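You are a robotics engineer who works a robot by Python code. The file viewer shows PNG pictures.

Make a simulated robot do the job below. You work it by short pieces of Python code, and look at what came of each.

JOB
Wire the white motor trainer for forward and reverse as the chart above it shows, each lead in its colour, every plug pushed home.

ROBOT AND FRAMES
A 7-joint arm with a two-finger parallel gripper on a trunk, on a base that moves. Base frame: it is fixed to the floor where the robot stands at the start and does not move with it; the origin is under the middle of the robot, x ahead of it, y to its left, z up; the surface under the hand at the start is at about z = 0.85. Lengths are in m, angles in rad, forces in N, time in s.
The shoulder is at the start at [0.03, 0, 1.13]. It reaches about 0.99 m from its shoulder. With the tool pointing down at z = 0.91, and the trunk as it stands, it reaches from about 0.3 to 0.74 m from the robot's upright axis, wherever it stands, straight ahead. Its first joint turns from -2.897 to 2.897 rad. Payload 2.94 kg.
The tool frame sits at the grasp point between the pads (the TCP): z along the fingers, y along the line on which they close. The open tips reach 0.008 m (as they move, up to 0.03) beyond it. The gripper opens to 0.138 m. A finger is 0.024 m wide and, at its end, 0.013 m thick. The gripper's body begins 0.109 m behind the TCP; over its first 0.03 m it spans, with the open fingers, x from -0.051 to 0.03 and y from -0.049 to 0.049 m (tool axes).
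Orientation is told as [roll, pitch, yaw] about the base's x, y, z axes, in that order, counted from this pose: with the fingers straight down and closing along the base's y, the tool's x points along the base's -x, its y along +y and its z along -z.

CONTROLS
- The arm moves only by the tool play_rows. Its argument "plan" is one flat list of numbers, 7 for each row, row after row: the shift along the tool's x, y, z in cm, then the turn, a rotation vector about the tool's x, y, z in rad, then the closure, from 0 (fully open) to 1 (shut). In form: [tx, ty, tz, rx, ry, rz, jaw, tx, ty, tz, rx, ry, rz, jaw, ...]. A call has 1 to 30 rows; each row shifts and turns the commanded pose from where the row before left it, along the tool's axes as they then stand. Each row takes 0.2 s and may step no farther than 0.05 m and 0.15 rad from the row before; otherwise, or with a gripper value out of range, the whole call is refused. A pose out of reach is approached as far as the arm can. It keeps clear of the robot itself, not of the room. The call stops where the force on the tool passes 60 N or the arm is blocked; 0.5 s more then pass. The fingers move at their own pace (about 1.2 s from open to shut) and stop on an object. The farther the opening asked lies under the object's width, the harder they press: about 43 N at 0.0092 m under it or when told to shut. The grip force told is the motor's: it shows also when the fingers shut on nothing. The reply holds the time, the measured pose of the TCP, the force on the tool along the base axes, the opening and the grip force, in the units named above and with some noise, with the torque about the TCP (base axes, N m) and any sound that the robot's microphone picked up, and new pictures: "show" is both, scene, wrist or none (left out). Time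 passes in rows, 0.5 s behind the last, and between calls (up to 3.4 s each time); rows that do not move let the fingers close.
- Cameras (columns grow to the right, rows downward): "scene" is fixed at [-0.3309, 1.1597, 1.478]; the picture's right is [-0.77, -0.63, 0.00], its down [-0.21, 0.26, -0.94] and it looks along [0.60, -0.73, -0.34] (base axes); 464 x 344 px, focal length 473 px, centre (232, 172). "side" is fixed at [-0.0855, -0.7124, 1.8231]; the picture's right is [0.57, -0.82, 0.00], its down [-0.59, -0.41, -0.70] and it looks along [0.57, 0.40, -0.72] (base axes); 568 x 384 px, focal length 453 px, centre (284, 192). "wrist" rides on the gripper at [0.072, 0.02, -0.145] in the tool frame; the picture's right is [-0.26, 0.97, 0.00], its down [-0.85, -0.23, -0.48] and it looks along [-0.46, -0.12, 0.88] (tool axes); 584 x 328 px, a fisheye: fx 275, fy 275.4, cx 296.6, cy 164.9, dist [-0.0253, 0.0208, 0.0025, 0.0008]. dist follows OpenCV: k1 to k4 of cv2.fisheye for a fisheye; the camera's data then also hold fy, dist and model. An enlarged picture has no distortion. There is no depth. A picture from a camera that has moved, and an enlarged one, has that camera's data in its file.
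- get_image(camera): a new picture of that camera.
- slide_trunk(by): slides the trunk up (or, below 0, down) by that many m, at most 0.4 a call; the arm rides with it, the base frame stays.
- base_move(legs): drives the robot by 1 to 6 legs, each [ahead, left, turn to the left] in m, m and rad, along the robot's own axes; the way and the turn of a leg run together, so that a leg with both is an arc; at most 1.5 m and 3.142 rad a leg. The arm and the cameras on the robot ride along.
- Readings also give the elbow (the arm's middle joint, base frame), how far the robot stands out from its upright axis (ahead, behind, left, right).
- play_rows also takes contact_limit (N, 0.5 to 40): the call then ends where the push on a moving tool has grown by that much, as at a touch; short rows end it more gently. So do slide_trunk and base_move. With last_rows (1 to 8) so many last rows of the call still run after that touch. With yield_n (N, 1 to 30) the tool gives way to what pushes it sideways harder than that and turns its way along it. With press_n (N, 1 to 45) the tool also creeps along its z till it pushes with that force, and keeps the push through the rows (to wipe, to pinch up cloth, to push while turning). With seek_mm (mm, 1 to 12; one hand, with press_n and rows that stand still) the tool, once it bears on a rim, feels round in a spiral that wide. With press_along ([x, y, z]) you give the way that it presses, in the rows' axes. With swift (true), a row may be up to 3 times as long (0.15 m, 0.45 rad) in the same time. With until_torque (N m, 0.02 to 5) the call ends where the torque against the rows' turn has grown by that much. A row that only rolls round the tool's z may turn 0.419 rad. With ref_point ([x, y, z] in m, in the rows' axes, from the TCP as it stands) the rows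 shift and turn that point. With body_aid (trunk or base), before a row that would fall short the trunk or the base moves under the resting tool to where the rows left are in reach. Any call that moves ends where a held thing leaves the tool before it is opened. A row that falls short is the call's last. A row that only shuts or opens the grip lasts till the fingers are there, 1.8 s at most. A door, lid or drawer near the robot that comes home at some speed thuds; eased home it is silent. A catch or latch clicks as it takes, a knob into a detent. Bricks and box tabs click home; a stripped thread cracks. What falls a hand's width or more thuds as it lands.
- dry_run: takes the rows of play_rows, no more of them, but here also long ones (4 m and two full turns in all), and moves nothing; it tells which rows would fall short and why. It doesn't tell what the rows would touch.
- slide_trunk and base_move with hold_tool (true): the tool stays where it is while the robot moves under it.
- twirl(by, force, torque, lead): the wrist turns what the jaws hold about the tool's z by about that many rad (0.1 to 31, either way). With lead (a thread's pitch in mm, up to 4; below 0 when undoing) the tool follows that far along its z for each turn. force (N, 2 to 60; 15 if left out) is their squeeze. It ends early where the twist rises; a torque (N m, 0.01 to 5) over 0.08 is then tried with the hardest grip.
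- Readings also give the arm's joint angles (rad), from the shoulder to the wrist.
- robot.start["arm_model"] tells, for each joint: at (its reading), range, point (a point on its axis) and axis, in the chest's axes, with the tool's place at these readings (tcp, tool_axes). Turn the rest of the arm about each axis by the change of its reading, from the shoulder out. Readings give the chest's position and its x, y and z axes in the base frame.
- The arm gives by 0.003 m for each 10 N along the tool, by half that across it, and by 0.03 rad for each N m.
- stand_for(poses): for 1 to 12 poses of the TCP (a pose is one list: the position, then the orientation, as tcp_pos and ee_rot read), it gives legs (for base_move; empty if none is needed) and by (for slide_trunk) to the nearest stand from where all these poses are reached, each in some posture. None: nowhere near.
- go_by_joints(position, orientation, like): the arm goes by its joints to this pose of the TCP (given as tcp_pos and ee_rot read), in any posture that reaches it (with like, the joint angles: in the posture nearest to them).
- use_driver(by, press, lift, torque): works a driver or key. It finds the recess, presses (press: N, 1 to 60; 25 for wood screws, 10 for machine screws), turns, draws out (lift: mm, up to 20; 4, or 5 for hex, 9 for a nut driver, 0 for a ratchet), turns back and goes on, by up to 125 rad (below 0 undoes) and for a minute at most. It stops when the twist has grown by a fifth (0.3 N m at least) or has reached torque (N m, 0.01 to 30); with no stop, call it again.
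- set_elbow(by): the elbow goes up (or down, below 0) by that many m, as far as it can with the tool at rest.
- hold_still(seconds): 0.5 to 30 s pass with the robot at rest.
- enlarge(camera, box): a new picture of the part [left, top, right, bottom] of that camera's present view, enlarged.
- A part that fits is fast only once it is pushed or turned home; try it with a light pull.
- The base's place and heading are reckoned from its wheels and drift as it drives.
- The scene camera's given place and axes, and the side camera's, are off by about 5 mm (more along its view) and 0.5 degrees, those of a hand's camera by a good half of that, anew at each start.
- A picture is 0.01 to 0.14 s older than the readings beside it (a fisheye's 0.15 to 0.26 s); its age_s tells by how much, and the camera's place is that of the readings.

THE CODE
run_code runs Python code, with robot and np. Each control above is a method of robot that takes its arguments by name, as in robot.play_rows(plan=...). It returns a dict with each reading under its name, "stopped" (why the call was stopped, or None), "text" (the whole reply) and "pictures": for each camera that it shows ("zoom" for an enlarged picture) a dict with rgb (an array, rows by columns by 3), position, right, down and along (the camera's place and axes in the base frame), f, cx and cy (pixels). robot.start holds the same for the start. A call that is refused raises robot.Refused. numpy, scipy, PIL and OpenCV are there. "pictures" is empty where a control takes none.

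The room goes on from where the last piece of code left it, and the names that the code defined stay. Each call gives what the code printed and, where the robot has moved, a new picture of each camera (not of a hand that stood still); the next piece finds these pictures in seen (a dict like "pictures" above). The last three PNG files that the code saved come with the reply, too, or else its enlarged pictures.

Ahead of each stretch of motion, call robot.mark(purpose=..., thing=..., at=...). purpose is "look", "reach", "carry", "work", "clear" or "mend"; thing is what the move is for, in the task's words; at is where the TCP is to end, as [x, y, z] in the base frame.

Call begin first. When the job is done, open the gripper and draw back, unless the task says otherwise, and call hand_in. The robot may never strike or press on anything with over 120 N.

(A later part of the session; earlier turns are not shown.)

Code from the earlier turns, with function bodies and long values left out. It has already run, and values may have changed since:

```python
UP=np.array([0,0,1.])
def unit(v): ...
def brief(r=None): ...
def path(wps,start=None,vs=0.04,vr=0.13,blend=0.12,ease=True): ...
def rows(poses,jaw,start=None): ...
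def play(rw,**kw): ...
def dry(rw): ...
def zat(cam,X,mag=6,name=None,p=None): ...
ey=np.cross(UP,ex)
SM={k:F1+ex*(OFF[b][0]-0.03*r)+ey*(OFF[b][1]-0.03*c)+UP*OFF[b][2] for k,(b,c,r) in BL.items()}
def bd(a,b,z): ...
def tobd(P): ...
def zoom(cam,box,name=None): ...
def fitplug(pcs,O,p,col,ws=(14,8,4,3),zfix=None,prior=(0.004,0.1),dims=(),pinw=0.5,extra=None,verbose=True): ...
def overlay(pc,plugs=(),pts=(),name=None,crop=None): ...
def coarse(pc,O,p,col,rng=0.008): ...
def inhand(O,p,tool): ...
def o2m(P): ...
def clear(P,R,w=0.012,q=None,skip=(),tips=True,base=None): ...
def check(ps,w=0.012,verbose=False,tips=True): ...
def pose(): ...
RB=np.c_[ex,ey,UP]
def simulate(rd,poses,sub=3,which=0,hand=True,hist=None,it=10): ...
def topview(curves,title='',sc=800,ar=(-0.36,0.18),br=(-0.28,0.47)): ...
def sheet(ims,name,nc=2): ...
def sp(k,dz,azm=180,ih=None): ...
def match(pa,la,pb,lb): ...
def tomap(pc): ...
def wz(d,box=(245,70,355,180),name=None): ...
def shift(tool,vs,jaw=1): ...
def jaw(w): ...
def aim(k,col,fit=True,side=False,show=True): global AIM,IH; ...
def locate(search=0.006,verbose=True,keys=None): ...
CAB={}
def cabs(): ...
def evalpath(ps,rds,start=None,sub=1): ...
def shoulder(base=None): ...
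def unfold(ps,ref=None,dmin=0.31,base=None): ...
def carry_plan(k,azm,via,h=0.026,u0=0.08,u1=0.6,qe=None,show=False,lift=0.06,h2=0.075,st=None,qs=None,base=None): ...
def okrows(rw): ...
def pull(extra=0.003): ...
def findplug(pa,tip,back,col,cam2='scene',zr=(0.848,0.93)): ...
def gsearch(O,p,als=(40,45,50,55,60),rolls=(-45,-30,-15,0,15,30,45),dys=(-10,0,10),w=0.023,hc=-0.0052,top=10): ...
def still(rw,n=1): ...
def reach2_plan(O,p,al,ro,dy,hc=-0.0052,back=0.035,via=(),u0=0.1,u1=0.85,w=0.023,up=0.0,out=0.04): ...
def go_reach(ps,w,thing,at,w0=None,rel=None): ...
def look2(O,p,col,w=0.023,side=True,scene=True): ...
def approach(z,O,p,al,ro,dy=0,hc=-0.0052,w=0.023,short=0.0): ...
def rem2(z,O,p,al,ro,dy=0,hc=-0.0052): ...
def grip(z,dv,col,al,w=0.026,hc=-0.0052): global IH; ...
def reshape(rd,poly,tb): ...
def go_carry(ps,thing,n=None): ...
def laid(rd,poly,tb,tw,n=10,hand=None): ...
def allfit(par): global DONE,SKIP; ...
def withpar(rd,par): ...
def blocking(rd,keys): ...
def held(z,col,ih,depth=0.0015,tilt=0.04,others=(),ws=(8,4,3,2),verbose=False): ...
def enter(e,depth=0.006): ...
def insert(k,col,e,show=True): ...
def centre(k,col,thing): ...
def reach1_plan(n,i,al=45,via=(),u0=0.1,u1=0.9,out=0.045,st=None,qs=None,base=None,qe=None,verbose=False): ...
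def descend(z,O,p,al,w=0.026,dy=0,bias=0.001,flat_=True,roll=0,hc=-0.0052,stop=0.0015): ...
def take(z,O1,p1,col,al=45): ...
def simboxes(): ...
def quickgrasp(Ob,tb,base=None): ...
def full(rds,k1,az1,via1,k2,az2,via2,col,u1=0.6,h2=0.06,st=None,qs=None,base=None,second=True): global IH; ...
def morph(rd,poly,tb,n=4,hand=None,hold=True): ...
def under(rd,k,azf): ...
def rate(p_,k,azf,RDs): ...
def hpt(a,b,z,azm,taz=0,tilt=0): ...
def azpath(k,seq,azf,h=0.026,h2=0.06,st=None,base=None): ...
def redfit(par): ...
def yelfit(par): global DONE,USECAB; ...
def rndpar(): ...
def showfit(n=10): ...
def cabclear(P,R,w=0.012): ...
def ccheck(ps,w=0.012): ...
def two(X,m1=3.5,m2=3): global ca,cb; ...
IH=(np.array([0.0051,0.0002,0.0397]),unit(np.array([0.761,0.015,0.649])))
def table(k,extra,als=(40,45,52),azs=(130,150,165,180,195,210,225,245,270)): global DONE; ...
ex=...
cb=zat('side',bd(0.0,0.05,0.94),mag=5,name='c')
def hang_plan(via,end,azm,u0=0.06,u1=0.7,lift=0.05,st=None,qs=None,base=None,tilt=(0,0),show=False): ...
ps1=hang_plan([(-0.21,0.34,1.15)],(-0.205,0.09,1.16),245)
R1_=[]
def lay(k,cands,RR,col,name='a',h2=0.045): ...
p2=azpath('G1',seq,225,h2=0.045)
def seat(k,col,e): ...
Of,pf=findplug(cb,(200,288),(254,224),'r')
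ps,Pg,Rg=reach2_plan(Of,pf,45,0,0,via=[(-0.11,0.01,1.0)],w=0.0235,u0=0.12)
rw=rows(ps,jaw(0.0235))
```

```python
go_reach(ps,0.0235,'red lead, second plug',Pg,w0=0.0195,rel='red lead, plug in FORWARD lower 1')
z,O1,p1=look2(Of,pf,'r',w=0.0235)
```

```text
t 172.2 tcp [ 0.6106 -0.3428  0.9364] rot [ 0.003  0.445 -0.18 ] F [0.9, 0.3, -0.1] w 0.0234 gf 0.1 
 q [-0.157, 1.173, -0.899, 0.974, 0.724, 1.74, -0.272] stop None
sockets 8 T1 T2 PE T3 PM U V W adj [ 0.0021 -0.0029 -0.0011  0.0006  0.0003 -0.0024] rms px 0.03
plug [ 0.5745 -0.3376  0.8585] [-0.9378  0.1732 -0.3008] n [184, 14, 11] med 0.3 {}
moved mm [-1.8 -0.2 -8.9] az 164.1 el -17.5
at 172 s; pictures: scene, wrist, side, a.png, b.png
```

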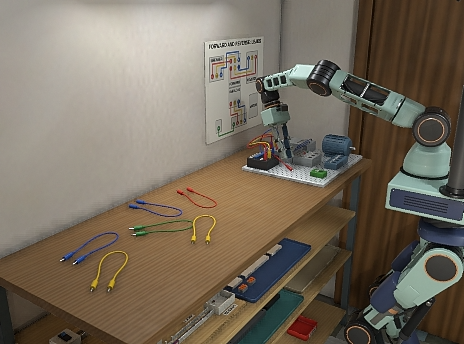

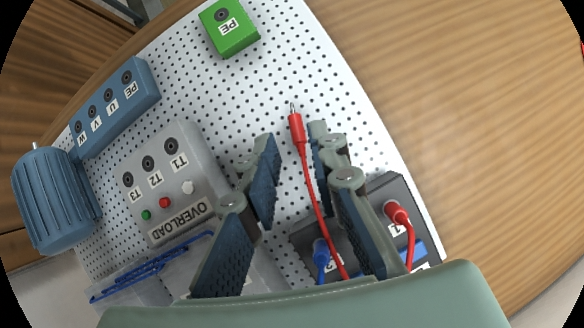

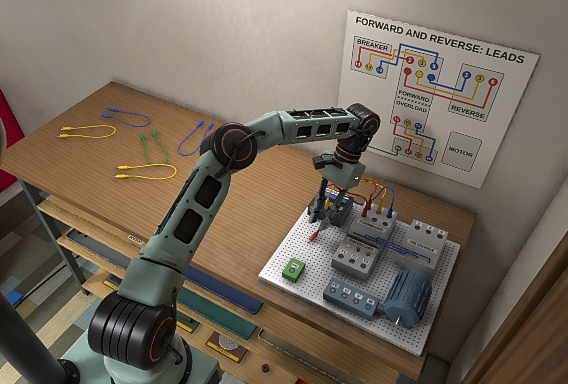

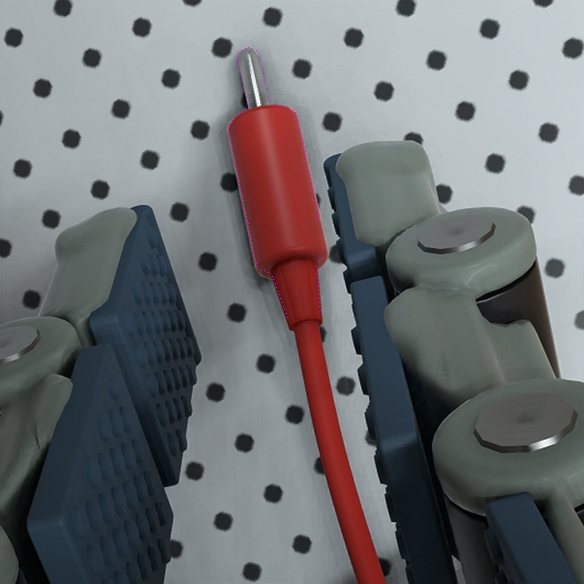

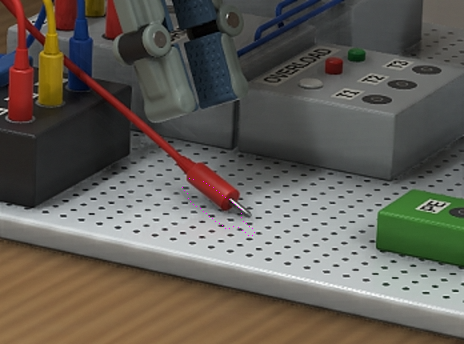

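```python
def look2(O,p,col,w=0.023,side=True,scene=True):
    d=locate();z=wz(d,(245,95,355,205));V=[z]+([zat('side',O)] if side else [])+([zat('scene',O)] if scene else [])
    for q in V: q['occ']=(*z['tool'],w)
    O1=coarse(z,O,p,col,0.005);v=unit(O-z['position']);O1=O1-v*((O1-O)@v)
    O1,p1=fitplug([z],O1,p,col,ws=(8,4),prior=(0.002,0.05),verbose=False,extra=lambda O2,p2:[(O2-O)@v/0.0005]*20+[(p2-p)@v/0.02]*20);O1,p1=fitplug(V,O1,p1,col,ws=(5,4,3,2))
    print('moved mm',((O1-O)@RB*1e3).round(1),'az',np.degrees(np.arctan2(p1@ey,p1@ex)).round(1),'el',np.degrees(np.arcsin(p1[2])).round(1));overlay(z,[(O1,p1)],name='a');overlay(zat('scene',O+UP*0.015,mag=8),[(O1,p1)],name='b');return z,O1,p1
z,O1,p1=look2(Of,pf,'r',w=0.0235)
```

```text
sockets 8 T1 T2 PE T3 PM U V W adj [ 0.0021 -0.0029 -0.0011  0.0006  0.0002 -0.0024] rms px 0.03
plug [ 0.5762 -0.337   0.8672] [-0.9237  0.17   -0.3433] n [178, 78, 47] med 0.38 {}
moved mm [-0.1  0.2 -0.2] az 164.1 el -20.1
at 172 s; pictures: a.png, b.png
```

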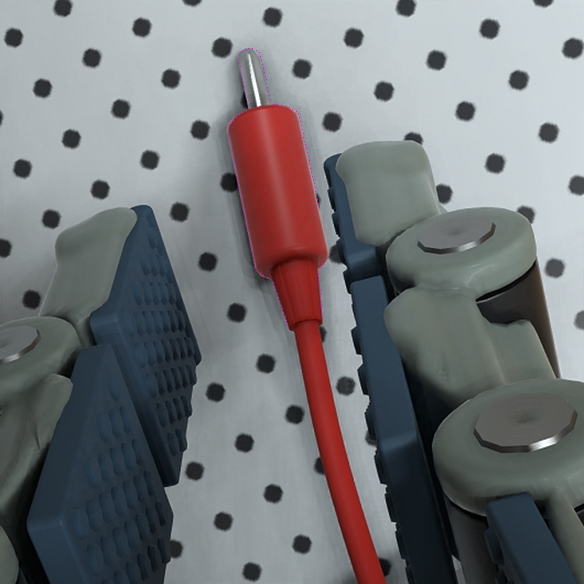

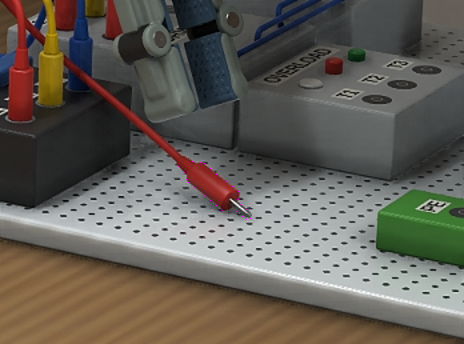

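```python
def take2(z,O1,p1,col,al,ro=0,dy=0,hc=-0.0052,w=0.0235,short=0.001):
    approach(z,O1,p1,al,ro,dy,hc=hc,w=w,short=short)
    z,O1,p1=look2(O1,p1,col,w=w);dv=rem2(z,O1,p1,al,ro,dy,hc=hc)
    if np.linalg.norm(dv)<0.004: grip(z,dv,col,al,w=w,hc=hc);return True
    print('not gripped');return False
ok=take2(z,O1,p1,'r',45,hc=-0.0062)
```

```text
t 173.2 tcp [ 0.5951 -0.3384  0.9012] rot [-0.004  0.44  -0.184] F [0.0, -0.3, 0.0] w 0.0234 gf 0.0 
 q [-0.209, 1.192, -0.908, 1.096, 0.75, 1.641, -0.311] stop None
sockets 8 T1 T2 PE T3 PM U V W adj [ 0.0032 -0.0023 -0.001   0.0014  0.0021 -0.0041] rms px 0.08
plug [ 0.5762 -0.3373  0.8674] [-0.9304  0.1657 -0.327 ] n [175, 46, 29] med 0.33 {}
moved mm [-0.  -0.3  0.2] az 164.4 el -19.1
remaining mm [ 0.7 -1.   0.3] in tool [-0.7 -0.8 -0.6] rot [0.004 0.009 0.009]
t 174.1 tcp [ 0.5982 -0.3409  0.9032] rot [ 0.002  0.433 -0.18 ] F [-0.2, 0.7, 0.0] w 0.012 gf 43.3 
 q [-0.204, 1.19, -0.906, 1.096, 0.754, 1.637, -0.316] stop None
plug [ 0.5753 -0.3361  0.8678] [-0.9207  0.1814 -0.3457] n [143] med 0.03 {}
IH (array([0.0078, 0.0002, 0.0397]), array([0.7062, 0.0098, 0.7079])) nominal (array([0.0065, 0.    , 0.0392]), array([0.7071, 0.    , 0.7071]))
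at 174 s; pictures: scene, wrist, side, b.png, a.png
```

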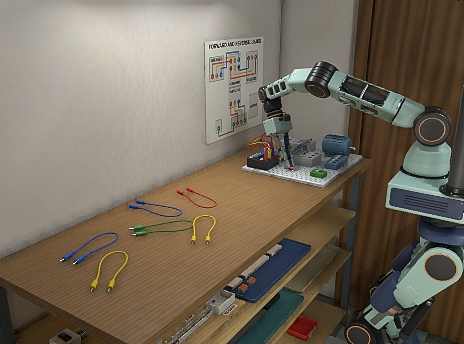

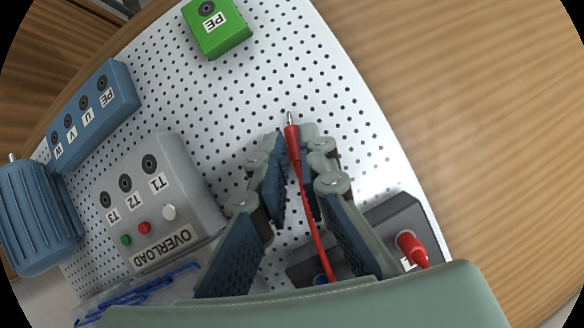

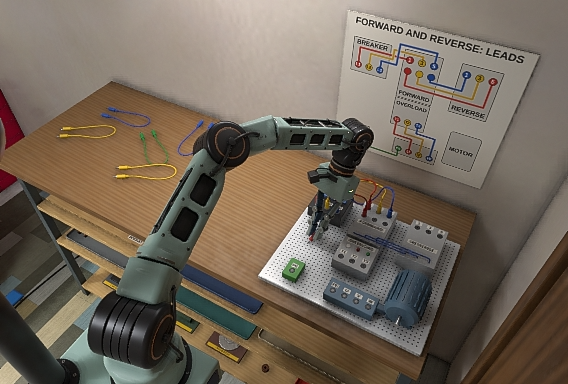

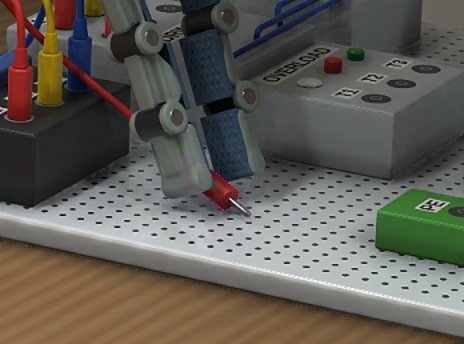

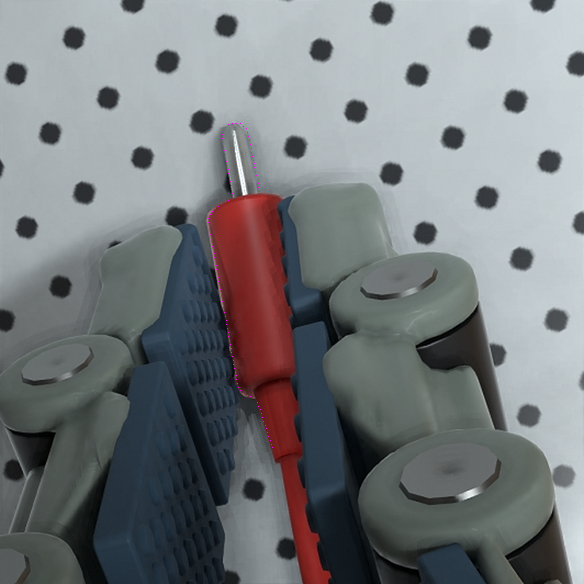

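```python
IHs=IH;IH=(np.array([0.0049,-0.0002,0.0407]),unit(np.array([0.7172,0,0.6968])))
R2_=[]
for rd in R1_:
    r=rd.copy();simulate(r,[ps1[-1]]+p2+[sp('G1',0,225)]*3,sub=2,it=8);R2_.append(r)
IH=IHs
Ob=tobd(o2m(pose()[0]+pose()[1]@IH[0]));pb=RB.T@(pose()[1]@IH[1])
poly=[(-0.03,0,0.942),(-0.027,0.012,0.968),(-0.015,0.06,0.975),(0.015,0.11,0.97),(0.02,0.105,0.955),(-0.01,0.092,0.935),(-0.05,0.086,0.912),(-0.09,0.087,0.892),tuple(Ob-pb*0.036)]
print('len',np.linalg.norm(np.diff(np.array(poly),axis=0),axis=1).sum())
R3_=[morph(r,poly,pb) for r in R2_]
def arch(k,cands,RR,col,name='a',nxt=()):
    ims=[];out=[]
    for ps,azf,title in cands:
        rs=[];print(title,len(ps))
        for rd in RR:
            r=rd.copy();r.dt=0.2;simulate(r,[pose()]+ps+[sp(k,0,azf)]*3,sub=2,it=8,which=1);simulate(r,[sp(k,0,azf)]*5,sub=1,it=8,which=1,hand=False);rs.append(r);n_=r.nodes();print('   zmax',n_[:,2].max().round(3),'mid',n_[len(n_)//2].round(3),blocking(r,nxt))
        ims.append(topview(cabs()+[(r.nodes(),col,2) for r in rs],title));out.append(rs)
    sheet(ims,name);return out
CAB.pop('r2')
c=[]
for via,azf in [([(-0.12,0.07,1.03),(-0.07,0.0,1.14),(-0.01,-0.15,1.08)],155),([(-0.12,0.07,1.03),(-0.05,0.0,1.14),(0.04,-0.14,1.06)],155),([(-0.12,0.07,1.03),(-0.05,0.0,1.14),(0.04,-0.14,1.06)],175),([(-0.12,0.07,1.03),(-0.09,0.0,1.14),(-0.06,-0.16,1.06)],155)]:
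    c.append((carry_plan('R5',azf,via,lift=0.05,u0=0.08,u1=0.5,h2=0.06),azf,str(via)))
AR=arch('R5',c,R3_,'r',nxt=['G3','G5','R1','R3'])
```

```text
len 0.31469802659397983
[(-0.12, 0.07, 1.03), (-0.07, 0.0, 1.14), (-0.01, -0.15, 1.08)] 21
   zmax 0.974 mid [ 0.042 -0.096  0.959] {'G3': 8, 'G5': 21, 'R1': 38, 'R3': 29}
   zmax 0.975 mid [ 0.043 -0.097  0.948] {'G3': 1, 'G5': 11, 'R1': 42, 'R3': 27}
   zmax 0.973 mid [ 0.041 -0.097  0.95 ] {'G3': 6, 'G5': 16, 'R1': 39, 'R3': 29}
   zmax 0.974 mid [ 0.046 -0.096  0.956] {'G3': 8, 'G5': 20, 'R1': 42, 'R3': 29}
[(-0.12, 0.07, 1.03), (-0.05, 0.0, 1.14), (0.04, -0.14, 1.06)] 21
   zmax 0.973 mid [ 0.038 -0.099  0.952] {'G3': 7, 'G5': 17, 'R1': 36, 'R3': 28}
   zmax 0.975 mid [ 0.04  -0.101  0.942] {'G3': 0, 'G5': 8, 'R1': 43, 'R3': 28}
   zmax 0.973 mid [ 0.037 -0.099  0.945] {'G3': 5, 'G5': 14, 'R1': 37, 'R3': 29}
   zmax 0.972 mid [ 0.042 -0.098  0.947] {'G3': 7, 'G5': 18, 'R1': 41, 'R3': 29}
[(-0.12, 0.07, 1.03), (-0.05, 0.0, 1.14), (0.04, -0.14, 1.06)] 22
   zmax 0.975 mid [ 0.046 -0.094  0.961] {'G3': 9, 'G5': 22, 'R1': 40, 'R3': 28}
   zmax 0.976 mid [ 0.044 -0.097  0.95 ] {'G3': 2, 'G5': 11, 'R1': 41, 'R3': 26}
   zmax 0.974 mid [ 0.045 -0.095  0.953] {'G3': 7, 'G5': 19, 'R1': 40, 'R3': 28}
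   zmax 0.974 mid [ 0.05  -0.094  0.96 ] {'G3': 11, 'G5': 25, 'R1': 42, 'R3': 28}
[(-0.12, 0.07, 1.03), (-0.09, 0.0, 1.14), (-0.06, -0.16, 1.06)] 21
   zmax 0.973 mid [ 0.044 -0.093  0.965] {'G3': 9, 'G5': 23, 'R1': 38, 'R3': 28}
   zmax 0.975 mid [ 0.044 -0.095  0.953] {'G3': 2, 'G5': 11, 'R1': 40, 'R3': 27}
   zmax 0.973 mid [ 0.043 -0.094  0.959] {'G3': 6, 'G5': 19, 'R1': 39, 'R3': 28}
   zmax 0.974 mid [ 0.048 -0.093  0.963] {'G3': 9, 'G5': 23, 'R1': 41, 'R3': 28}
at 174 s; pictures: a.png
```

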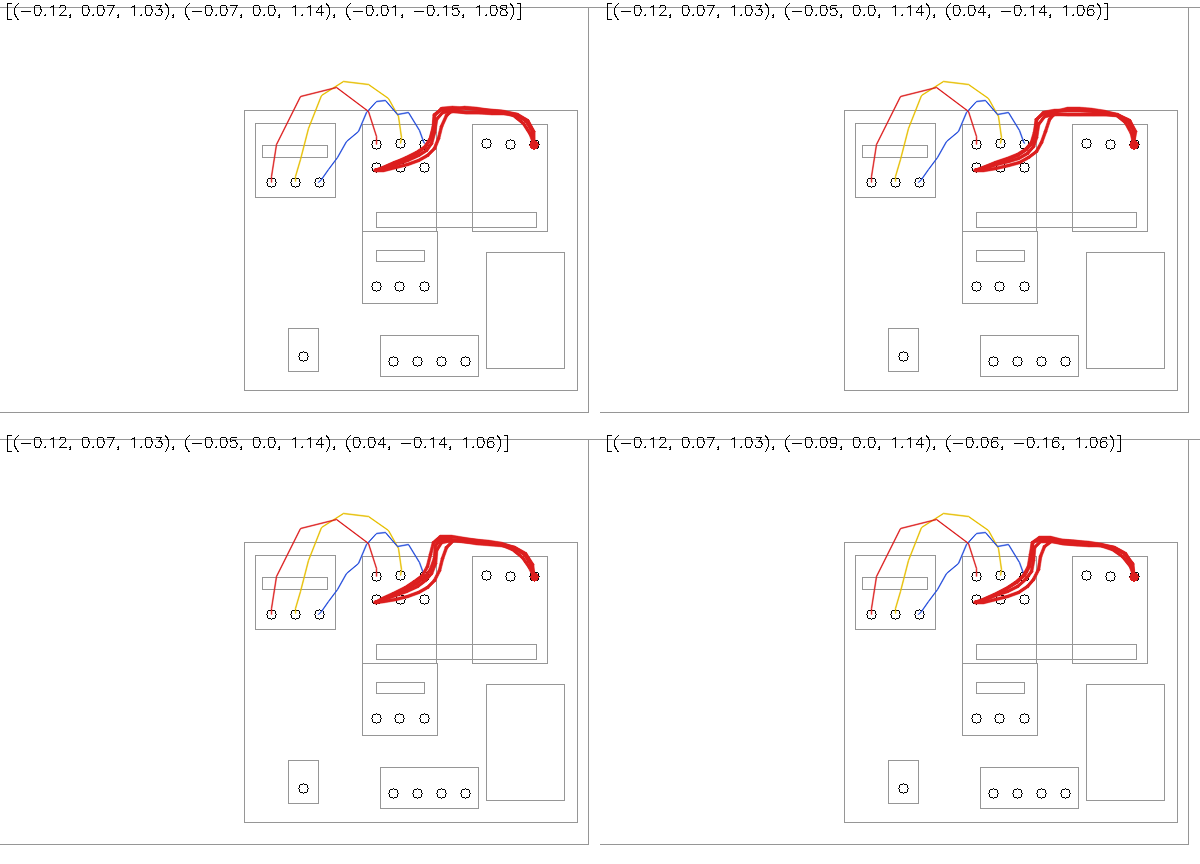

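```python
ps=carry_plan('R5',158,[(-0.12,0.07,1.03),(-0.05,0.0,1.145),(0.02,-0.15,1.07)],lift=0.05,u0=0.08,u1=0.5,h2=0.06,show=True)
check(ps[1:],verbose=True);ccheck(ps[1:]);print(clear(*sp('R5',-0.001,158),skip=('rev',)))
Ft=SM['G1']+UP*0.036
for P,R in ps:
    O=o2m(P+R@IH[0]);p=R@IH[1];print(tobd(O).round(3),(p@RB).round(2),np.linalg.norm(O-p*0.036-Ft).round(3))
```

```text
3.06 [ 0.75  0.74  0.2   1.61  0.77  0.05 -1.01]
    3.62 [ 0.58  0.73 -0.04  1.61  1.41  0.16 -1.55]
    4.28 [ 0.82  0.75  0.3   1.61 -0.47  0.04  0.18]
    5.6 [ 0.94  0.78  0.47  1.61 -1.31  0.12  0.94]
    5.77 [ 0.39  0.75 -0.31  1.61 -1.56 -0.29  1.55]
    8.33 [ 0.77  0.74  0.23  1.61 -2.66 -0.04  2.41]
rows 20 ik 0.0 q_end [ 0.2   0.81 -0.59  1.61  1.7   0.44 -1.56] max dq 0.2 min clear 19 (0.0301, 'rev', (0.012, 0.019, 0.03)) end (0.0301, 'rev', (0.012, 0.019, 0.03))
[-0.21  1.09 -0.94  1.12  0.74  1.68 -0.34] (0.0545, 'plugL2', (-0.014, 0.026, -0.007))
[-0.22  1.   -0.95  1.21  0.76  1.62 -0.39] (0.0641, 'plugL2', (-0.012, 0.019, 0.03))
[-0.24  0.89 -0.97  1.32  0.79  1.54 -0.46] (0.0712, 'plugL2', (-0.012, 0.019, 0.03))
[-0.27  0.79 -1.    1.42  0.82  1.45 -0.51] (0.0876, 'plugL3', (-0.012, 0.006, 0.03))
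[-0.31  0.69 -1.04  1.52  0.84  1.35 -0.56] (0.1066, 'plugL3', (-0.012, -0.006, 0.03))
[-0.37  0.61 -1.08  1.6   0.86  1.24 -0.59] (0.1264, 'plugL3', (-0.012, -0.006, 0.03))
[-0.43  0.54 -1.13  1.67  0.87  1.11 -0.61] (0.1437, 'plugG1', (-0.012, -0.019, 0.03))
[-0.51  0.47 -1.18  1.73  0.88  0.97 -0.62] (0.159, 'plugG1', (0.012, -0.019, 0.03))
[-0.61  0.42 -1.24  1.78  0.87  0.82 -0.61] (0.1733, 'plugG1', (0.012, -0.019, 0.03))
[-0.72  0.4  -1.31  1.82  0.84  0.67 -0.59] (0.1897, 'plugG1', (0.012, -0.019, 0.03))
[-0.78  0.41 -1.34  1.84  0.85  0.55 -0.58] (0.1993, 'plugG1', (0.012, 0.006, 0.03))
[-0.66  0.43 -1.25  1.82  0.91  0.5  -0.65] (0.1923, 'plugG1', (0.012, 0.019, 0.03))
[-0.46  0.47 -1.1   1.77  1.    0.5  -0.76] (0.177, 'plugF3', (0.012, 0.019, 0.03))
[-0.3   0.54 -0.99  1.69  1.09  0.52 -0.85] (0.1598, 'plugF5', (0.012, 0.019, 0.03))
[-0.16  0.61 -0.92  1.61  1.16  0.54 -0.92] (0.148, 'plugF5', (0.012, 0.019, 0.03))
[-0.05  0.67 -0.85  1.57  1.24  0.54 -1.01] (0.1357, 'plugF5', (0.012, 0.019, 0.03))
[ 0.03  0.7  -0.77  1.58  1.34  0.51 -1.14] (0.1199, 'plugF5', (0.012, 0.019, 0.03))
[ 0.12  0.74 -0.69  1.6   1.47  0.48 -1.31] (0.0869, 'rev', (0.012, 0.019, 0.03))
[ 0.18  0.79 -0.62  1.61  1.61  0.45 -1.47] (0.0499, 'rev', (0.012, 0.019, 0.03))
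[ 0.2   0.81 -0.59  1.61  1.7   0.44 -1.56] (0.0301, 'rev', (0.012, 0.019, 0.03))
  cables 0 (0.059, 'y1', (-0.014, 0.027, -0.029)) end (0.101, 'b1', (0.014, 0.029, -0.034))
(0.0223, 'motor', (0.082, 0.023, -0.16))
[-0.15   0.101  0.886] [-0.9   0.27 -0.35] 0.134
[-0.148  0.098  0.92 ] [-0.88  0.28 -0.38] 0.123
[-0.142  0.093  0.947] [-0.84  0.3  -0.46] 0.118
[-0.136  0.086  0.971] [-0.77  0.32 -0.55] 0.118
[-0.129  0.079  0.996] [-0.69  0.34 -0.64] 0.126
[-0.122  0.072  1.02 ] [-0.59  0.35 -0.73] 0.139
[-0.112  0.062  1.042] [-0.49  0.34 -0.8 ] 0.153
[-0.1    0.05   1.063] [-0.39  0.31 -0.87] 0.167
[-0.087  0.037  1.083] [-0.28  0.26 -0.92] 0.183
[-0.075  0.025  1.104] [-0.18  0.2  -0.96] 0.201
[-0.063  0.013  1.124] [-0.09  0.12 -0.99] 0.219
[-0.051 -0.003  1.136] [-0.03  0.04 -1.  ] 0.231
[-0.037 -0.028  1.131] [-0.  0. -1.] 0.227
[-0.022 -0.061  1.115] [-0.  0. -1.] 0.218
[-0.006 -0.094  1.098] [-0.  0. -1.] 0.215
[ 0.009 -0.126  1.081] [-0.  0. -1.] 0.22
[ 0.015 -0.152  1.057] [-0.  0. -1.] 0.22
[ 0.011 -0.171  1.024] [-0.  0. -1.] 0.212
[ 0.005 -0.187  0.989] [-0.  0. -1.] 0.207
[ 0.    -0.198  0.952] [-0.  0. -1.] 0.205
[-0.    -0.198  0.932] [ 0.  0. -1.] 0.202
at 174 s; pictures: none, as the robot has not moved
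```

```python
ps=carry_plan('R5',162,[(-0.13,0.08,1.05),(-0.055,0.005,1.17),(0.02,-0.15,1.08)],lift=0.05,u0=0.08,u1=0.5,h2=0.06)
check(ps[1:]);zs=[(P+R@IH[0])[2] for P,R in ps];n=int(np.argmax(zs))+3;print(np.round(zs,3),n)
go_carry(ps[:n],'red lead, second plug to REVERSE 5')
two(bd(-0.03,-0.03,1.02),4,3)
```

```text
rows 22 ik 0.0001 q_end [ 0.24  0.82 -0.57  1.6   1.67  0.5  -1.61] max dq 0.2 min clear 21 (0.0301, 'rev', (0.012, 0.019, 0.03)) end (0.0301, 'rev', (0.012, 0.019, 0.03))
[0.888 0.921 0.946 0.966 0.986 1.008 1.031 1.053 1.073 1.093 1.114 1.137 1.156 1.159 1.144 1.126 1.108 1.088 1.06  1.026 0.99  0.953 0.933] 16
t 178.0 tcp [ 0.7021 -0.4883  1.162 ] rot [-0.027 -0.783 -0.196] F [0.2, -0.6, -0.9] w 0.0115 gf 42.9 
 q [-0.368, 0.456, -1.04, 1.709, 0.995, 0.557, -0.841] stop None
at 178 s; pictures: scene, wrist, side, a.png, b.png
```

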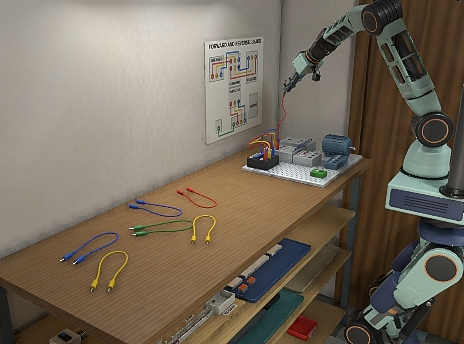

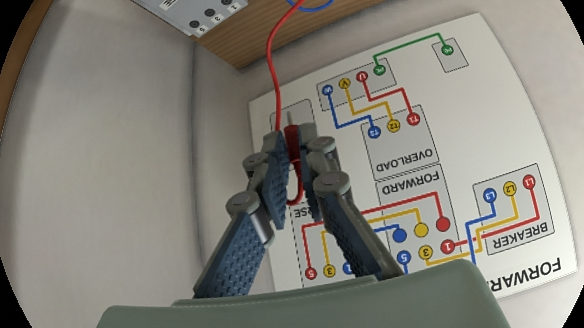

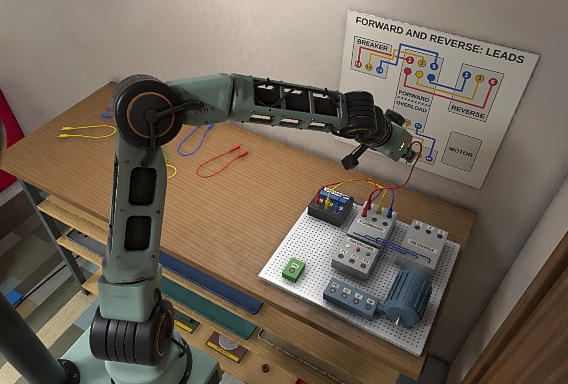

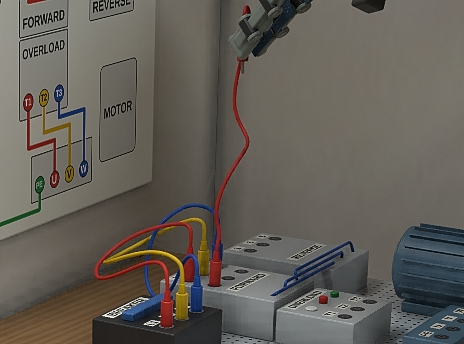

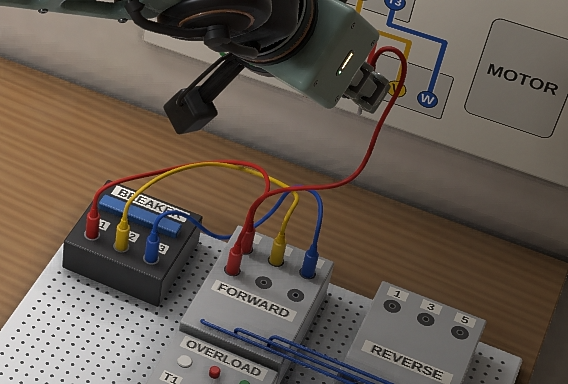

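```python
z2=tomap(zoom('wrist',(245,90,355,200)));O,p=held(z2,'r',IH,others=[zat('scene',o2m(pose()[0]))],verbose=True);ih=inhand(O,p,z2['tool']);print(IH,ih);overlay(z2,[(O,p)],name='c')
Ob=tobd(o2m(pose()[0]+pose()[1]@IH[0]));print(Ob)
ca=zat('scene',bd(-0.02,-0.06,1.07),mag=4,name='a');cb=zat('side',bd(-0.02,-0.06,1.07),mag=3.5,name='b')
```

```text
plug [ 0.7237 -0.4928  1.1272] [-0.0065 -0.0067 -1.    ] n [84, 13] med 0.04 {}
(array([0.0078, 0.0002, 0.0397]), array([0.7062, 0.0098, 0.7079])) (array([0.008 , 0.0002, 0.0394]), array([0.7089, 0.0123, 0.7052]))
[-0.0158 -0.0688  1.1266]
at 178 s; pictures: c.png, a.png, b.png
```

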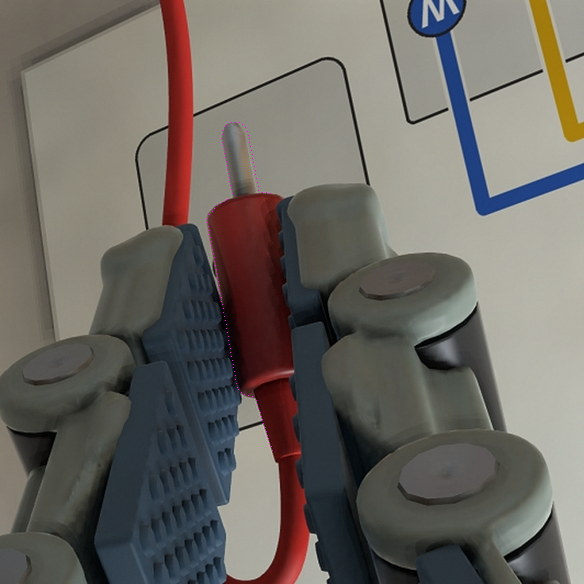

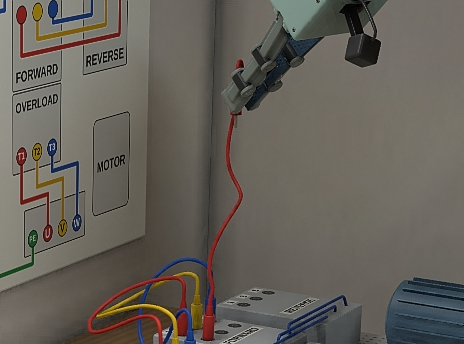

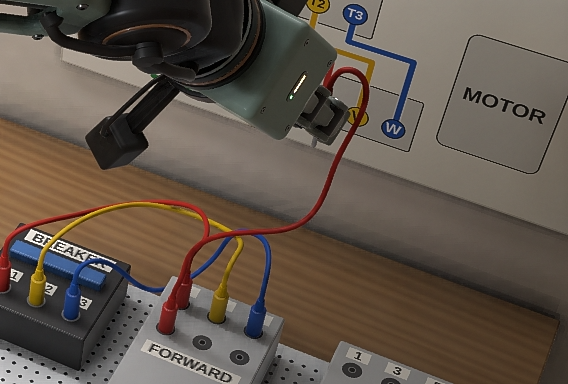

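```python
c=match(cb,[(172,297),(182,265),(200,243),(240,234),(285,229),(315,210),(335,170),(352,130),(365,95)],ca,[(209,305),(210,265),(218,238),(233,214),(241,196),(236,180),(228,160),(229,135),(235,112),(238,85),(240,62)]);print(c.round(3))
top=Ob+[0,0,0.036]
poly=[(-0.03,0,0.942)]+[tuple(x) for x in c[1:]]+[tuple(top+[0.014,-0.012,0.017]),tuple(top+[0.002,-0.002,0.012]),tuple(top)]
print('len',np.linalg.norm(np.diff(np.array(poly),axis=0),axis=1).sum())
R4_=[]
for rd in R3_:
    r=rd.copy();r.dt=0.2;simulate(r,[(Pg,Rg)]+ps[:n]+[ps[n-1]]*3,sub=2,it=8,which=1);R4_.append(r)
print(R4_[0].nodes()[::2].round(3))
```

```text
[[-0.03  -0.     0.942]
 [-0.028 -0.002  0.975]
 [-0.029 -0.013  1.005]
 [-0.033 -0.04   1.03 ]
 [-0.027 -0.068  1.044]
 [-0.013 -0.082  1.058]
 [-0.001 -0.086  1.087]
 [-0.005 -0.09   1.128]
 [-0.006 -0.092  1.16 ]]
len 0.31585632464654684
[[-0.031 -0.001  0.942]
 [-0.032 -0.004  0.973]
 [-0.024 -0.021  0.999]
 [-0.011 -0.043  1.018]
 [ 0.012 -0.058  1.035]
 [ 0.028 -0.05   1.058]
 [ 0.022 -0.056  1.089]
 [ 0.019 -0.07   1.117]
 [ 0.015 -0.081  1.147]
 [ 0.    -0.08   1.175]
 [-0.016 -0.073  1.16 ]]
at 178 s; pictures: none, as the robot has not moved
```

```python
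R5_=[morph(r,poly,-UP) for r in R4_]
print(R5_[0].nodes()[::2].round(3))
c=[]
for seq,azf in [([(0.015,-0.15,1.085,162),(0.005,-0.185,1.0,162)],162),([(0.0,-0.15,1.10,190),(0.0,-0.2,1.02,205)],207),([(-0.02,-0.17,1.10,190),(-0.02,-0.225,1.03,210,90,20)],207),([(-0.02,-0.17,1.10,175,70,15),(-0.02,-0.225,1.03,175,70,30)],170)]:
    c.append((azpath('R5',seq,azf,h2=0.055),azf,str(seq)))
AR=arch('R5',c,R5_,'r',nxt=['G3','G5','R1','R3'])
for rs,(p_,azf,_) in zip(AR,c): print([round(under(type('x',(),{'nodes':lambda s,r=r:r.nodes()[::-1]})(),'R5',azf),3) for r in rs])
```

```text
[[-0.031 -0.001  0.942]
 [-0.036 -0.     0.974]
 [-0.041 -0.011  1.004]
 [-0.041 -0.032  1.028]
 [-0.033 -0.058  1.045]
 [-0.017 -0.078  1.063]
 [-0.002 -0.083  1.091]
 [-0.001 -0.089  1.122]
 [-0.004 -0.094  1.153]
 [-0.008 -0.083  1.182]
 [-0.016 -0.069  1.162]]
[(0.015, -0.15, 1.085, 162), (0.005, -0.185, 1.0, 162)] 8
   zmax 0.972 mid [ 0.004 -0.127  0.918] {'G3': 7, 'G5': 6, 'R1': 9, 'R3': 17}
   zmax 0.973 mid [ 0.033 -0.113  0.93 ] {'G3': 2, 'G5': 4, 'R1': 40, 'R3': 28}
   zmax 0.972 mid [ 0.011 -0.124  0.919] {'G3': 6, 'G5': 4, 'R1': 16, 'R3': 24}
   zmax 0.972 mid [ 0.015 -0.123  0.919] {'G3': 4, 'G5': 1, 'R1': 19, 'R3': 27}
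[(0.0, -0.15, 1.1, 190), (0.0, -0.2, 1.02, 205)] 10
   zmax 0.978 mid [ 0.028 -0.108  0.932] {'G3': 5, 'G5': 1, 'R1': 38, 'R3': 29}
   zmax 0.977 mid [ 0.045 -0.1    0.949] {'G3': 1, 'G5': 10, 'R1': 42, 'R3': 27}
   zmax 0.977 mid [ 0.032 -0.106  0.931] {'G3': 4, 'G5': 3, 'R1': 42, 'R3': 29}
   zmax 0.977 mid [ 0.035 -0.107  0.931] {'G3': 1, 'G5': 7, 'R1': 44, 'R3': 29}
[(-0.02, -0.17, 1.1, 190), (-0.02, -0.225, 1.03, 210, 90, 20)] 12
   zmax 0.982 mid [ 0.037 -0.103  0.946] {'G3': 9, 'G5': 7, 'R1': 44, 'R3': 29}
   zmax 0.978 mid [ 0.046 -0.097  0.957] {'G3': 0, 'G5': 11, 'R1': 38, 'R3': 25}
   zmax 0.979 mid [ 0.04  -0.101  0.943] {'G3': 2, 'G5': 8, 'R1': 44, 'R3': 29}
   zmax 0.979 mid [ 0.043 -0.102  0.941] {'G3': 0, 'G5': 12, 'R1': 46, 'R3': 29}
[(-0.02, -0.17, 1.1, 175, 70, 15), (-0.02, -0.225, 1.03, 175, 70, 30)] 10
   zmax 0.978 mid [ 0.026 -0.112  0.934] {'G3': 5, 'G5': 1, 'R1': 36, 'R3': 28}
   zmax 0.976 mid [ 0.043 -0.103  0.946] {'G3': 1, 'G5': 8, 'R1': 44, 'R3': 29}
   zmax 0.976 mid [ 0.028 -0.111  0.929] {'G3': 5, 'G5': 1, 'R1': 37, 'R3': 28}
   zmax 0.976 mid [ 0.032 -0.111  0.93 ] {'G3': 3, 'G5': 5, 'R1': 40, 'R3': 28}
[0.0, 0.0, 0.0, 0.0]
[0.0, 0.0, 0.0, 0.0]
[0.0, 0.0, 0.0, 0.0]
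[0.0, 0.0, 0.0, 0.0]
at 178 s; pictures: a.png
```

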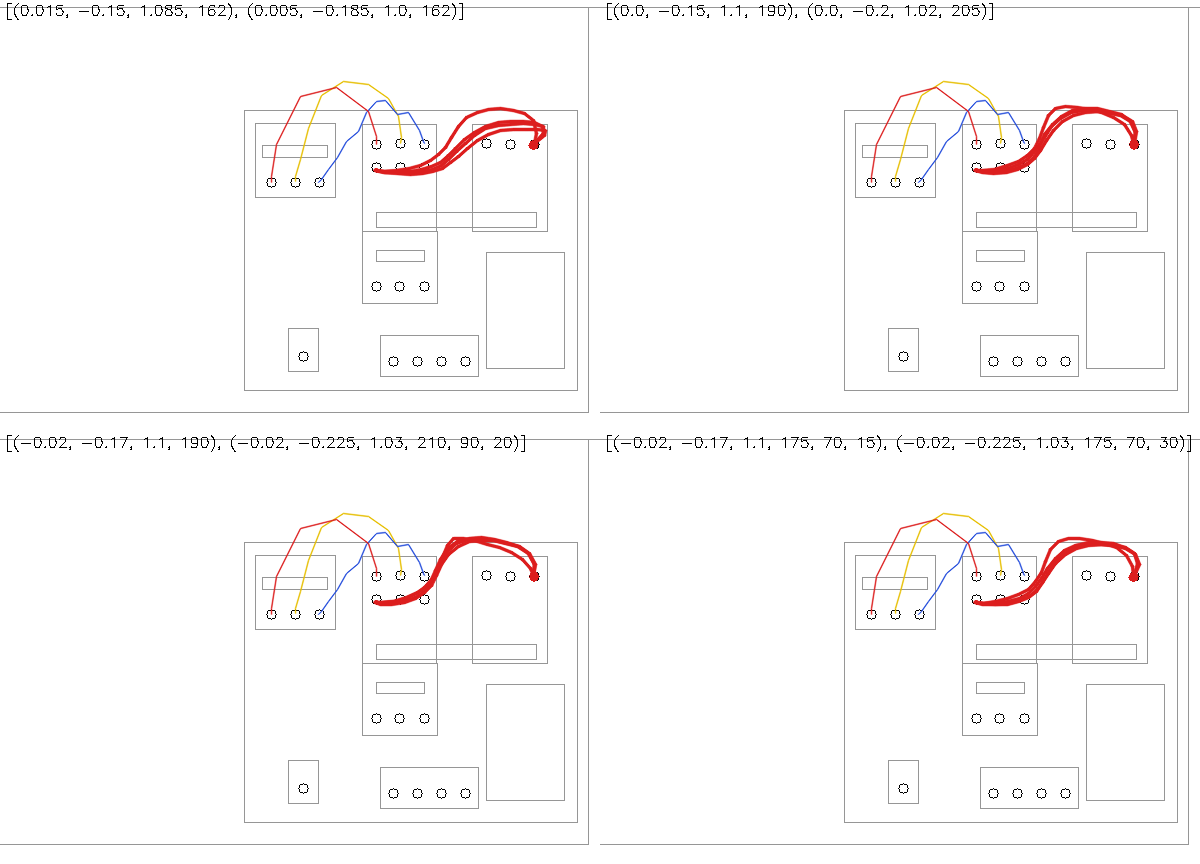

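```python
p2=azpath('R5',[(0.015,-0.15,1.10,190),(0.015,-0.205,1.02,208)],207,h2=0.055);check(p2);print(clear(*sp('R5',-0.001,207),skip=('rev',)))
print([tobd(o2m(P+R@IH[0])).round(3).tolist() for P,R in p2])
go_carry(p2[:-1],'red lead, second plug to REVERSE 5')
two(bd(-0.02,-0.1,0.95),5,4)
```

```text
rows 10 ik 0.0001 q_end [ 0.59  1.11 -0.54  0.96  1.35  1.26 -1.82] max dq 0.2 min clear 9 (0.0301, 'rev', (0.012, 0.019, 0.03)) end (0.0301, 'rev', (0.012, 0.019, 0.03))
(0.0192, 'motor', (0.082, 0.023, -0.16))
[[-0.012, -0.079, 1.123], [-0.004, -0.099, 1.117], [0.004, -0.119, 1.11], [0.011, -0.14, 1.102], [0.015, -0.16, 1.084], [0.015, -0.181, 1.055], [0.014, -0.198, 1.023], [0.007, -0.201, 0.987], [0.001, -0.198, 0.95], [0.0, -0.198, 0.932]]
t 180.4 tcp [ 0.7327 -0.6344  0.9848] rot [-0.006 -0.789  0.576] F [1.0, 0.3, -0.2] w 0.0115 gf 42.9 
 q [0.597, 1.105, -0.565, 0.934, 1.361, 1.295, -1.794] stop None
at 180 s; pictures: scene, wrist, side, a.png, b.png
```

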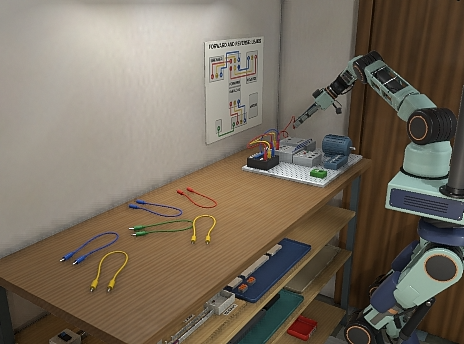

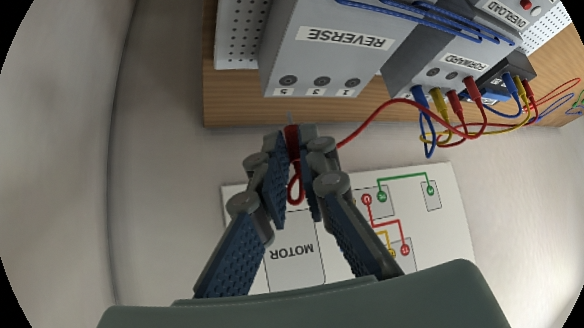

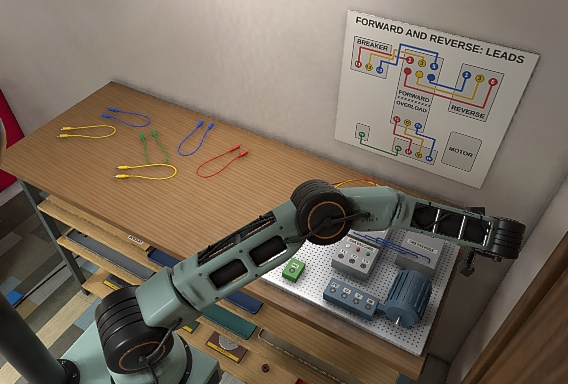

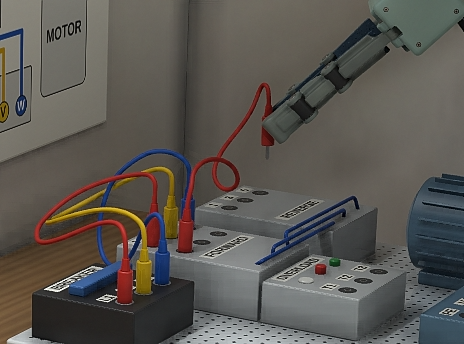

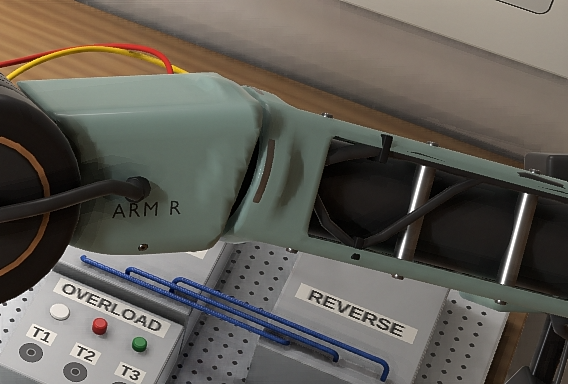

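```python
go_carry(path([sp('R5',0.022,207)]),'red lead, second plug to REVERSE 5');e=aim('R5','r')
```

```text
t 181.0 tcp [ 0.7344 -0.6295  0.9636] rot [-0.021 -0.784  0.581] F [0.0, 0.2, 0.2] w 0.0115 gf 42.9 
 q [0.581, 1.112, -0.553, 0.977, 1.37, 1.248, -1.834] stop None
sockets 5 R5 R3 R1 G5 G3 adj [-0.0006 -0.0024 -0.0011  0.0022  0.0008 -0.0035] rms px 0.1
plug [ 0.7533 -0.6211  0.9279] [-0.0074 -0.0087 -0.9999] n [98, 26] med 0.02 {}
IH (array([0.008 , 0.    , 0.0397]), array([0.7113, 0.0089, 0.7028])) tip-socket mm [ 0.2 -1.7  8.3] axis [-0.008 -0.008 -1.   ]
at 181 s; pictures: scene, wrist, side, a.png, b.png
```

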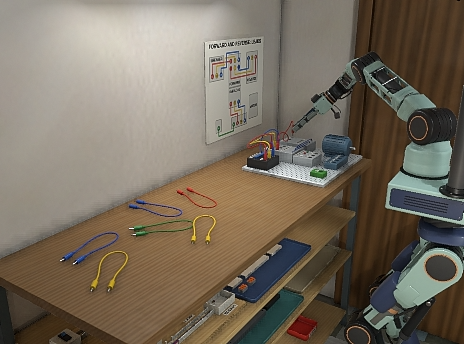

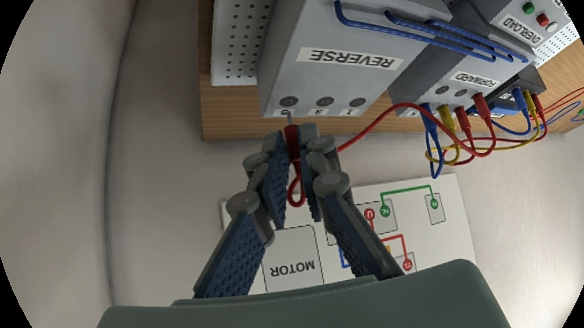

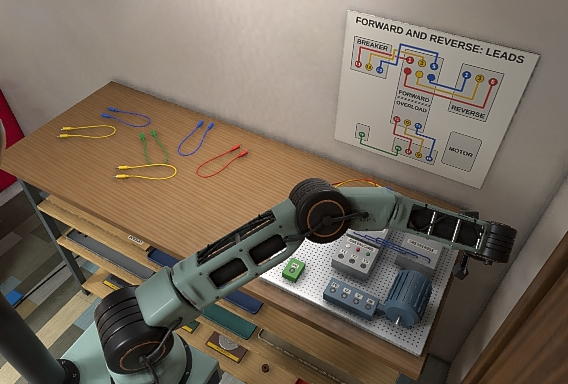

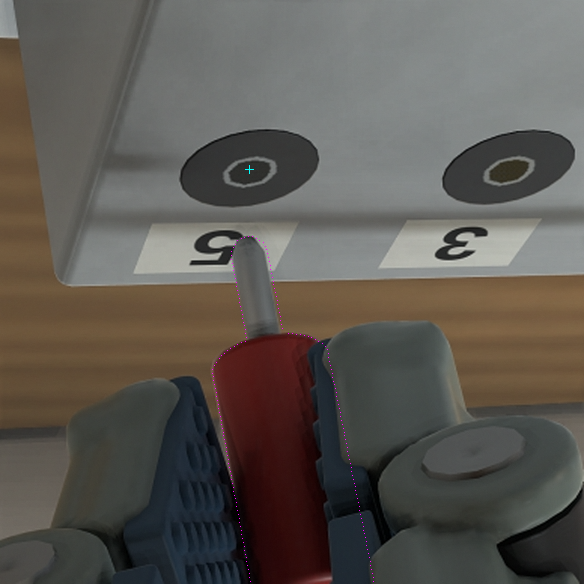

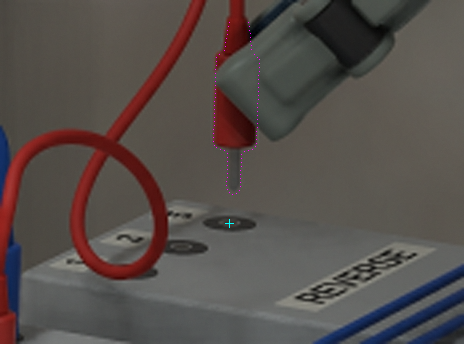

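```python
e=centre('R5','r','red lead, second plug into REVERSE 5');ok=seat('R5','r',e)
```

```text
t 181.7 tcp [ 0.734  -0.6278  0.9581] rot [-0.017 -0.793  0.579] F [0.0, 0.1, 0.9] w 0.0115 gf 43.0 
 q [0.585, 1.114, -0.541, 0.995, 1.382, 1.241, -1.857] stop None
sockets 5 R5 R3 R1 G5 G3 adj [-0.0009 -0.0013 -0.0011  0.001   0.     -0.0015] rms px 0.11
plug [ 0.7521 -0.6186  0.9226] [-0.0066 -0.0043 -1.    ] n [104, 26] med 0.04 {}
IH (array([0.0081, 0.0001, 0.0396]), array([0.7188, 0.0118, 0.6951])) tip-socket mm [-0.8  1.   3. ] axis [-0.007 -0.004 -1.   ]
t 182.2 tcp [ 0.7342 -0.6291  0.9566] rot [-0.018 -0.792  0.579] F [-0.2, 0.2, -1.0] w 0.0115 gf 42.4 
 q [0.588, 1.121, -0.539, 0.984, 1.382, 1.243, -1.854] stop None
sockets 5 R5 R3 R1 G5 G3 adj [-0.0008 -0.0026  0.0014  0.0004 -0.0004 -0.0031] rms px 0.07
IH (array([0.0081, 0.0001, 0.0396]), array([0.7188, 0.0118, 0.6951])) tip-socket mm [0.  0.2 2.7] axis [-0.007 -0.004 -1.   ]
STOPPED stopped in row 6: the force on the tool changed by as much as was asked; the commanded pose now lies on the row's line, as far along as the tool got
t 184.2 tcp [ 0.7344 -0.6288  0.9528] rot [-0.015 -0.8    0.579] F [-2.1, 1.2, 3.3] w 0.0115 gf 43.3 
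 q [0.597, 1.133, -0.531, 0.972, 1.384, 1.244, -1.857] stop stopped in row 6: the force on the tool changed by as much as was asked; the commanded pose now lies on the row's line, as far along as the tool got
sockets 5 R5 R3 R1 G5 G3 adj [-0.0001 -0.0011 -0.0003  0.0002 -0.      0.    ] rms px 0.04
IH (array([0.0081, 0.0001, 0.0396]), array([0.7188, 0.0118, 0.6951])) tip-socket mm [ 1.   0.1 -1.4] axis [-0.001  0.002 -1.   ]
sockets 5 R5 R3 R1 G5 G3 adj [-0.0001 -0.0011 -0.0003  0.0002 -0.0001  0.    ] rms px 0.04
IH (array([0.0081, 0.0001, 0.0396]), array([0.7188, 0.0118, 0.6951])) tip-socket mm [ 1.   0.1 -1.4] axis [-0.001  0.001 -1.   ]
NOT IN
at 184 s; pictures: scene, wrist, side, a.png, b.png
```

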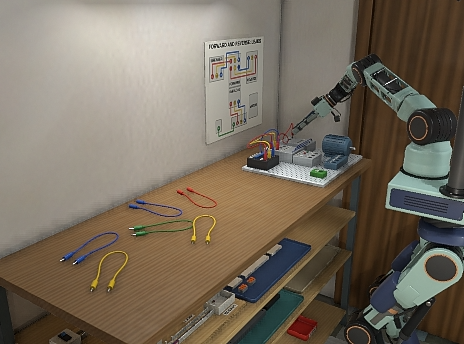

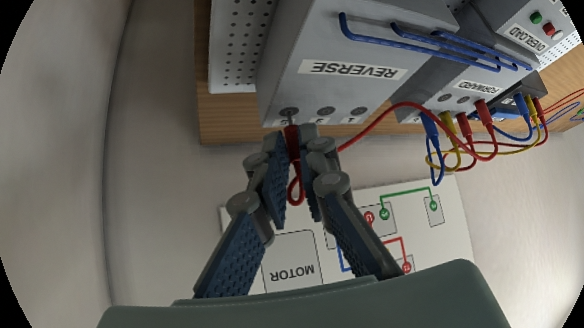

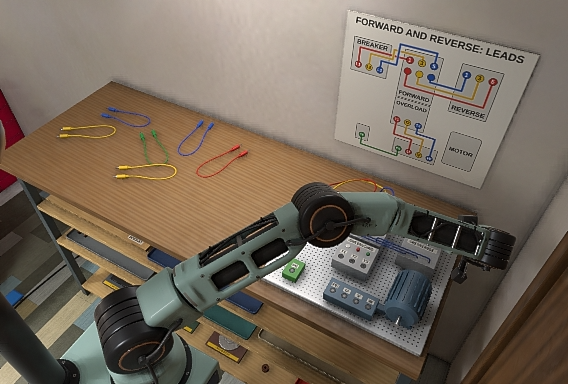

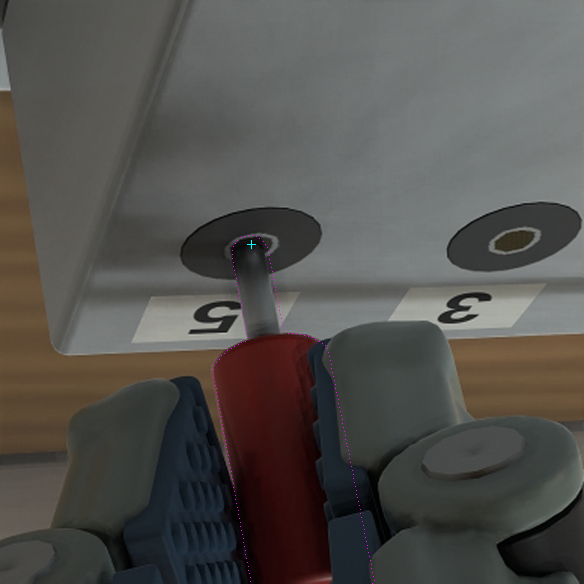

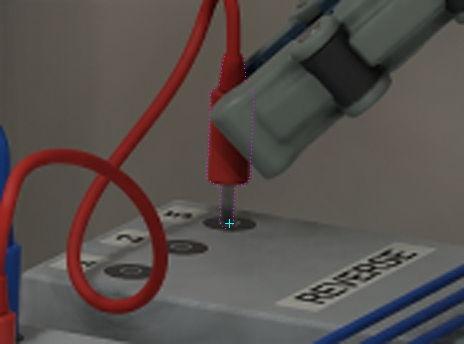

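```python
e=AIM[3];r=play(still(shift(AIM[0],[(-0.0013,0.0003,0),(0,0,0),(0,0,-0.0015),(0,0,-0.002)])),contact_limit=7);brief();e=aim('R5','r',fit=False)
```

```text
t 185.4 tcp [ 0.7332 -0.6289  0.949 ] rot [-0.019 -0.801  0.582] F [-1.9, 0.4, 2.9] w 0.0115 gf 43.5 
 q [0.593, 1.129, -0.527, 0.988, 1.388, 1.234, -1.871] stop None
sockets 5 R5 R3 R1 G5 G3 adj [ 0.0003 -0.0019 -0.0001  0.001   0.0006 -0.0003] rms px 0.07
IH (array([0.0081, 0.0001, 0.0396]), array([0.7188, 0.0118, 0.6951])) tip-socket mm [ 0.1  0.3 -3.9] axis [ 0.001 -0.002 -1.   ]
at 185 s; pictures: scene, wrist, side, a.png, b.png
```

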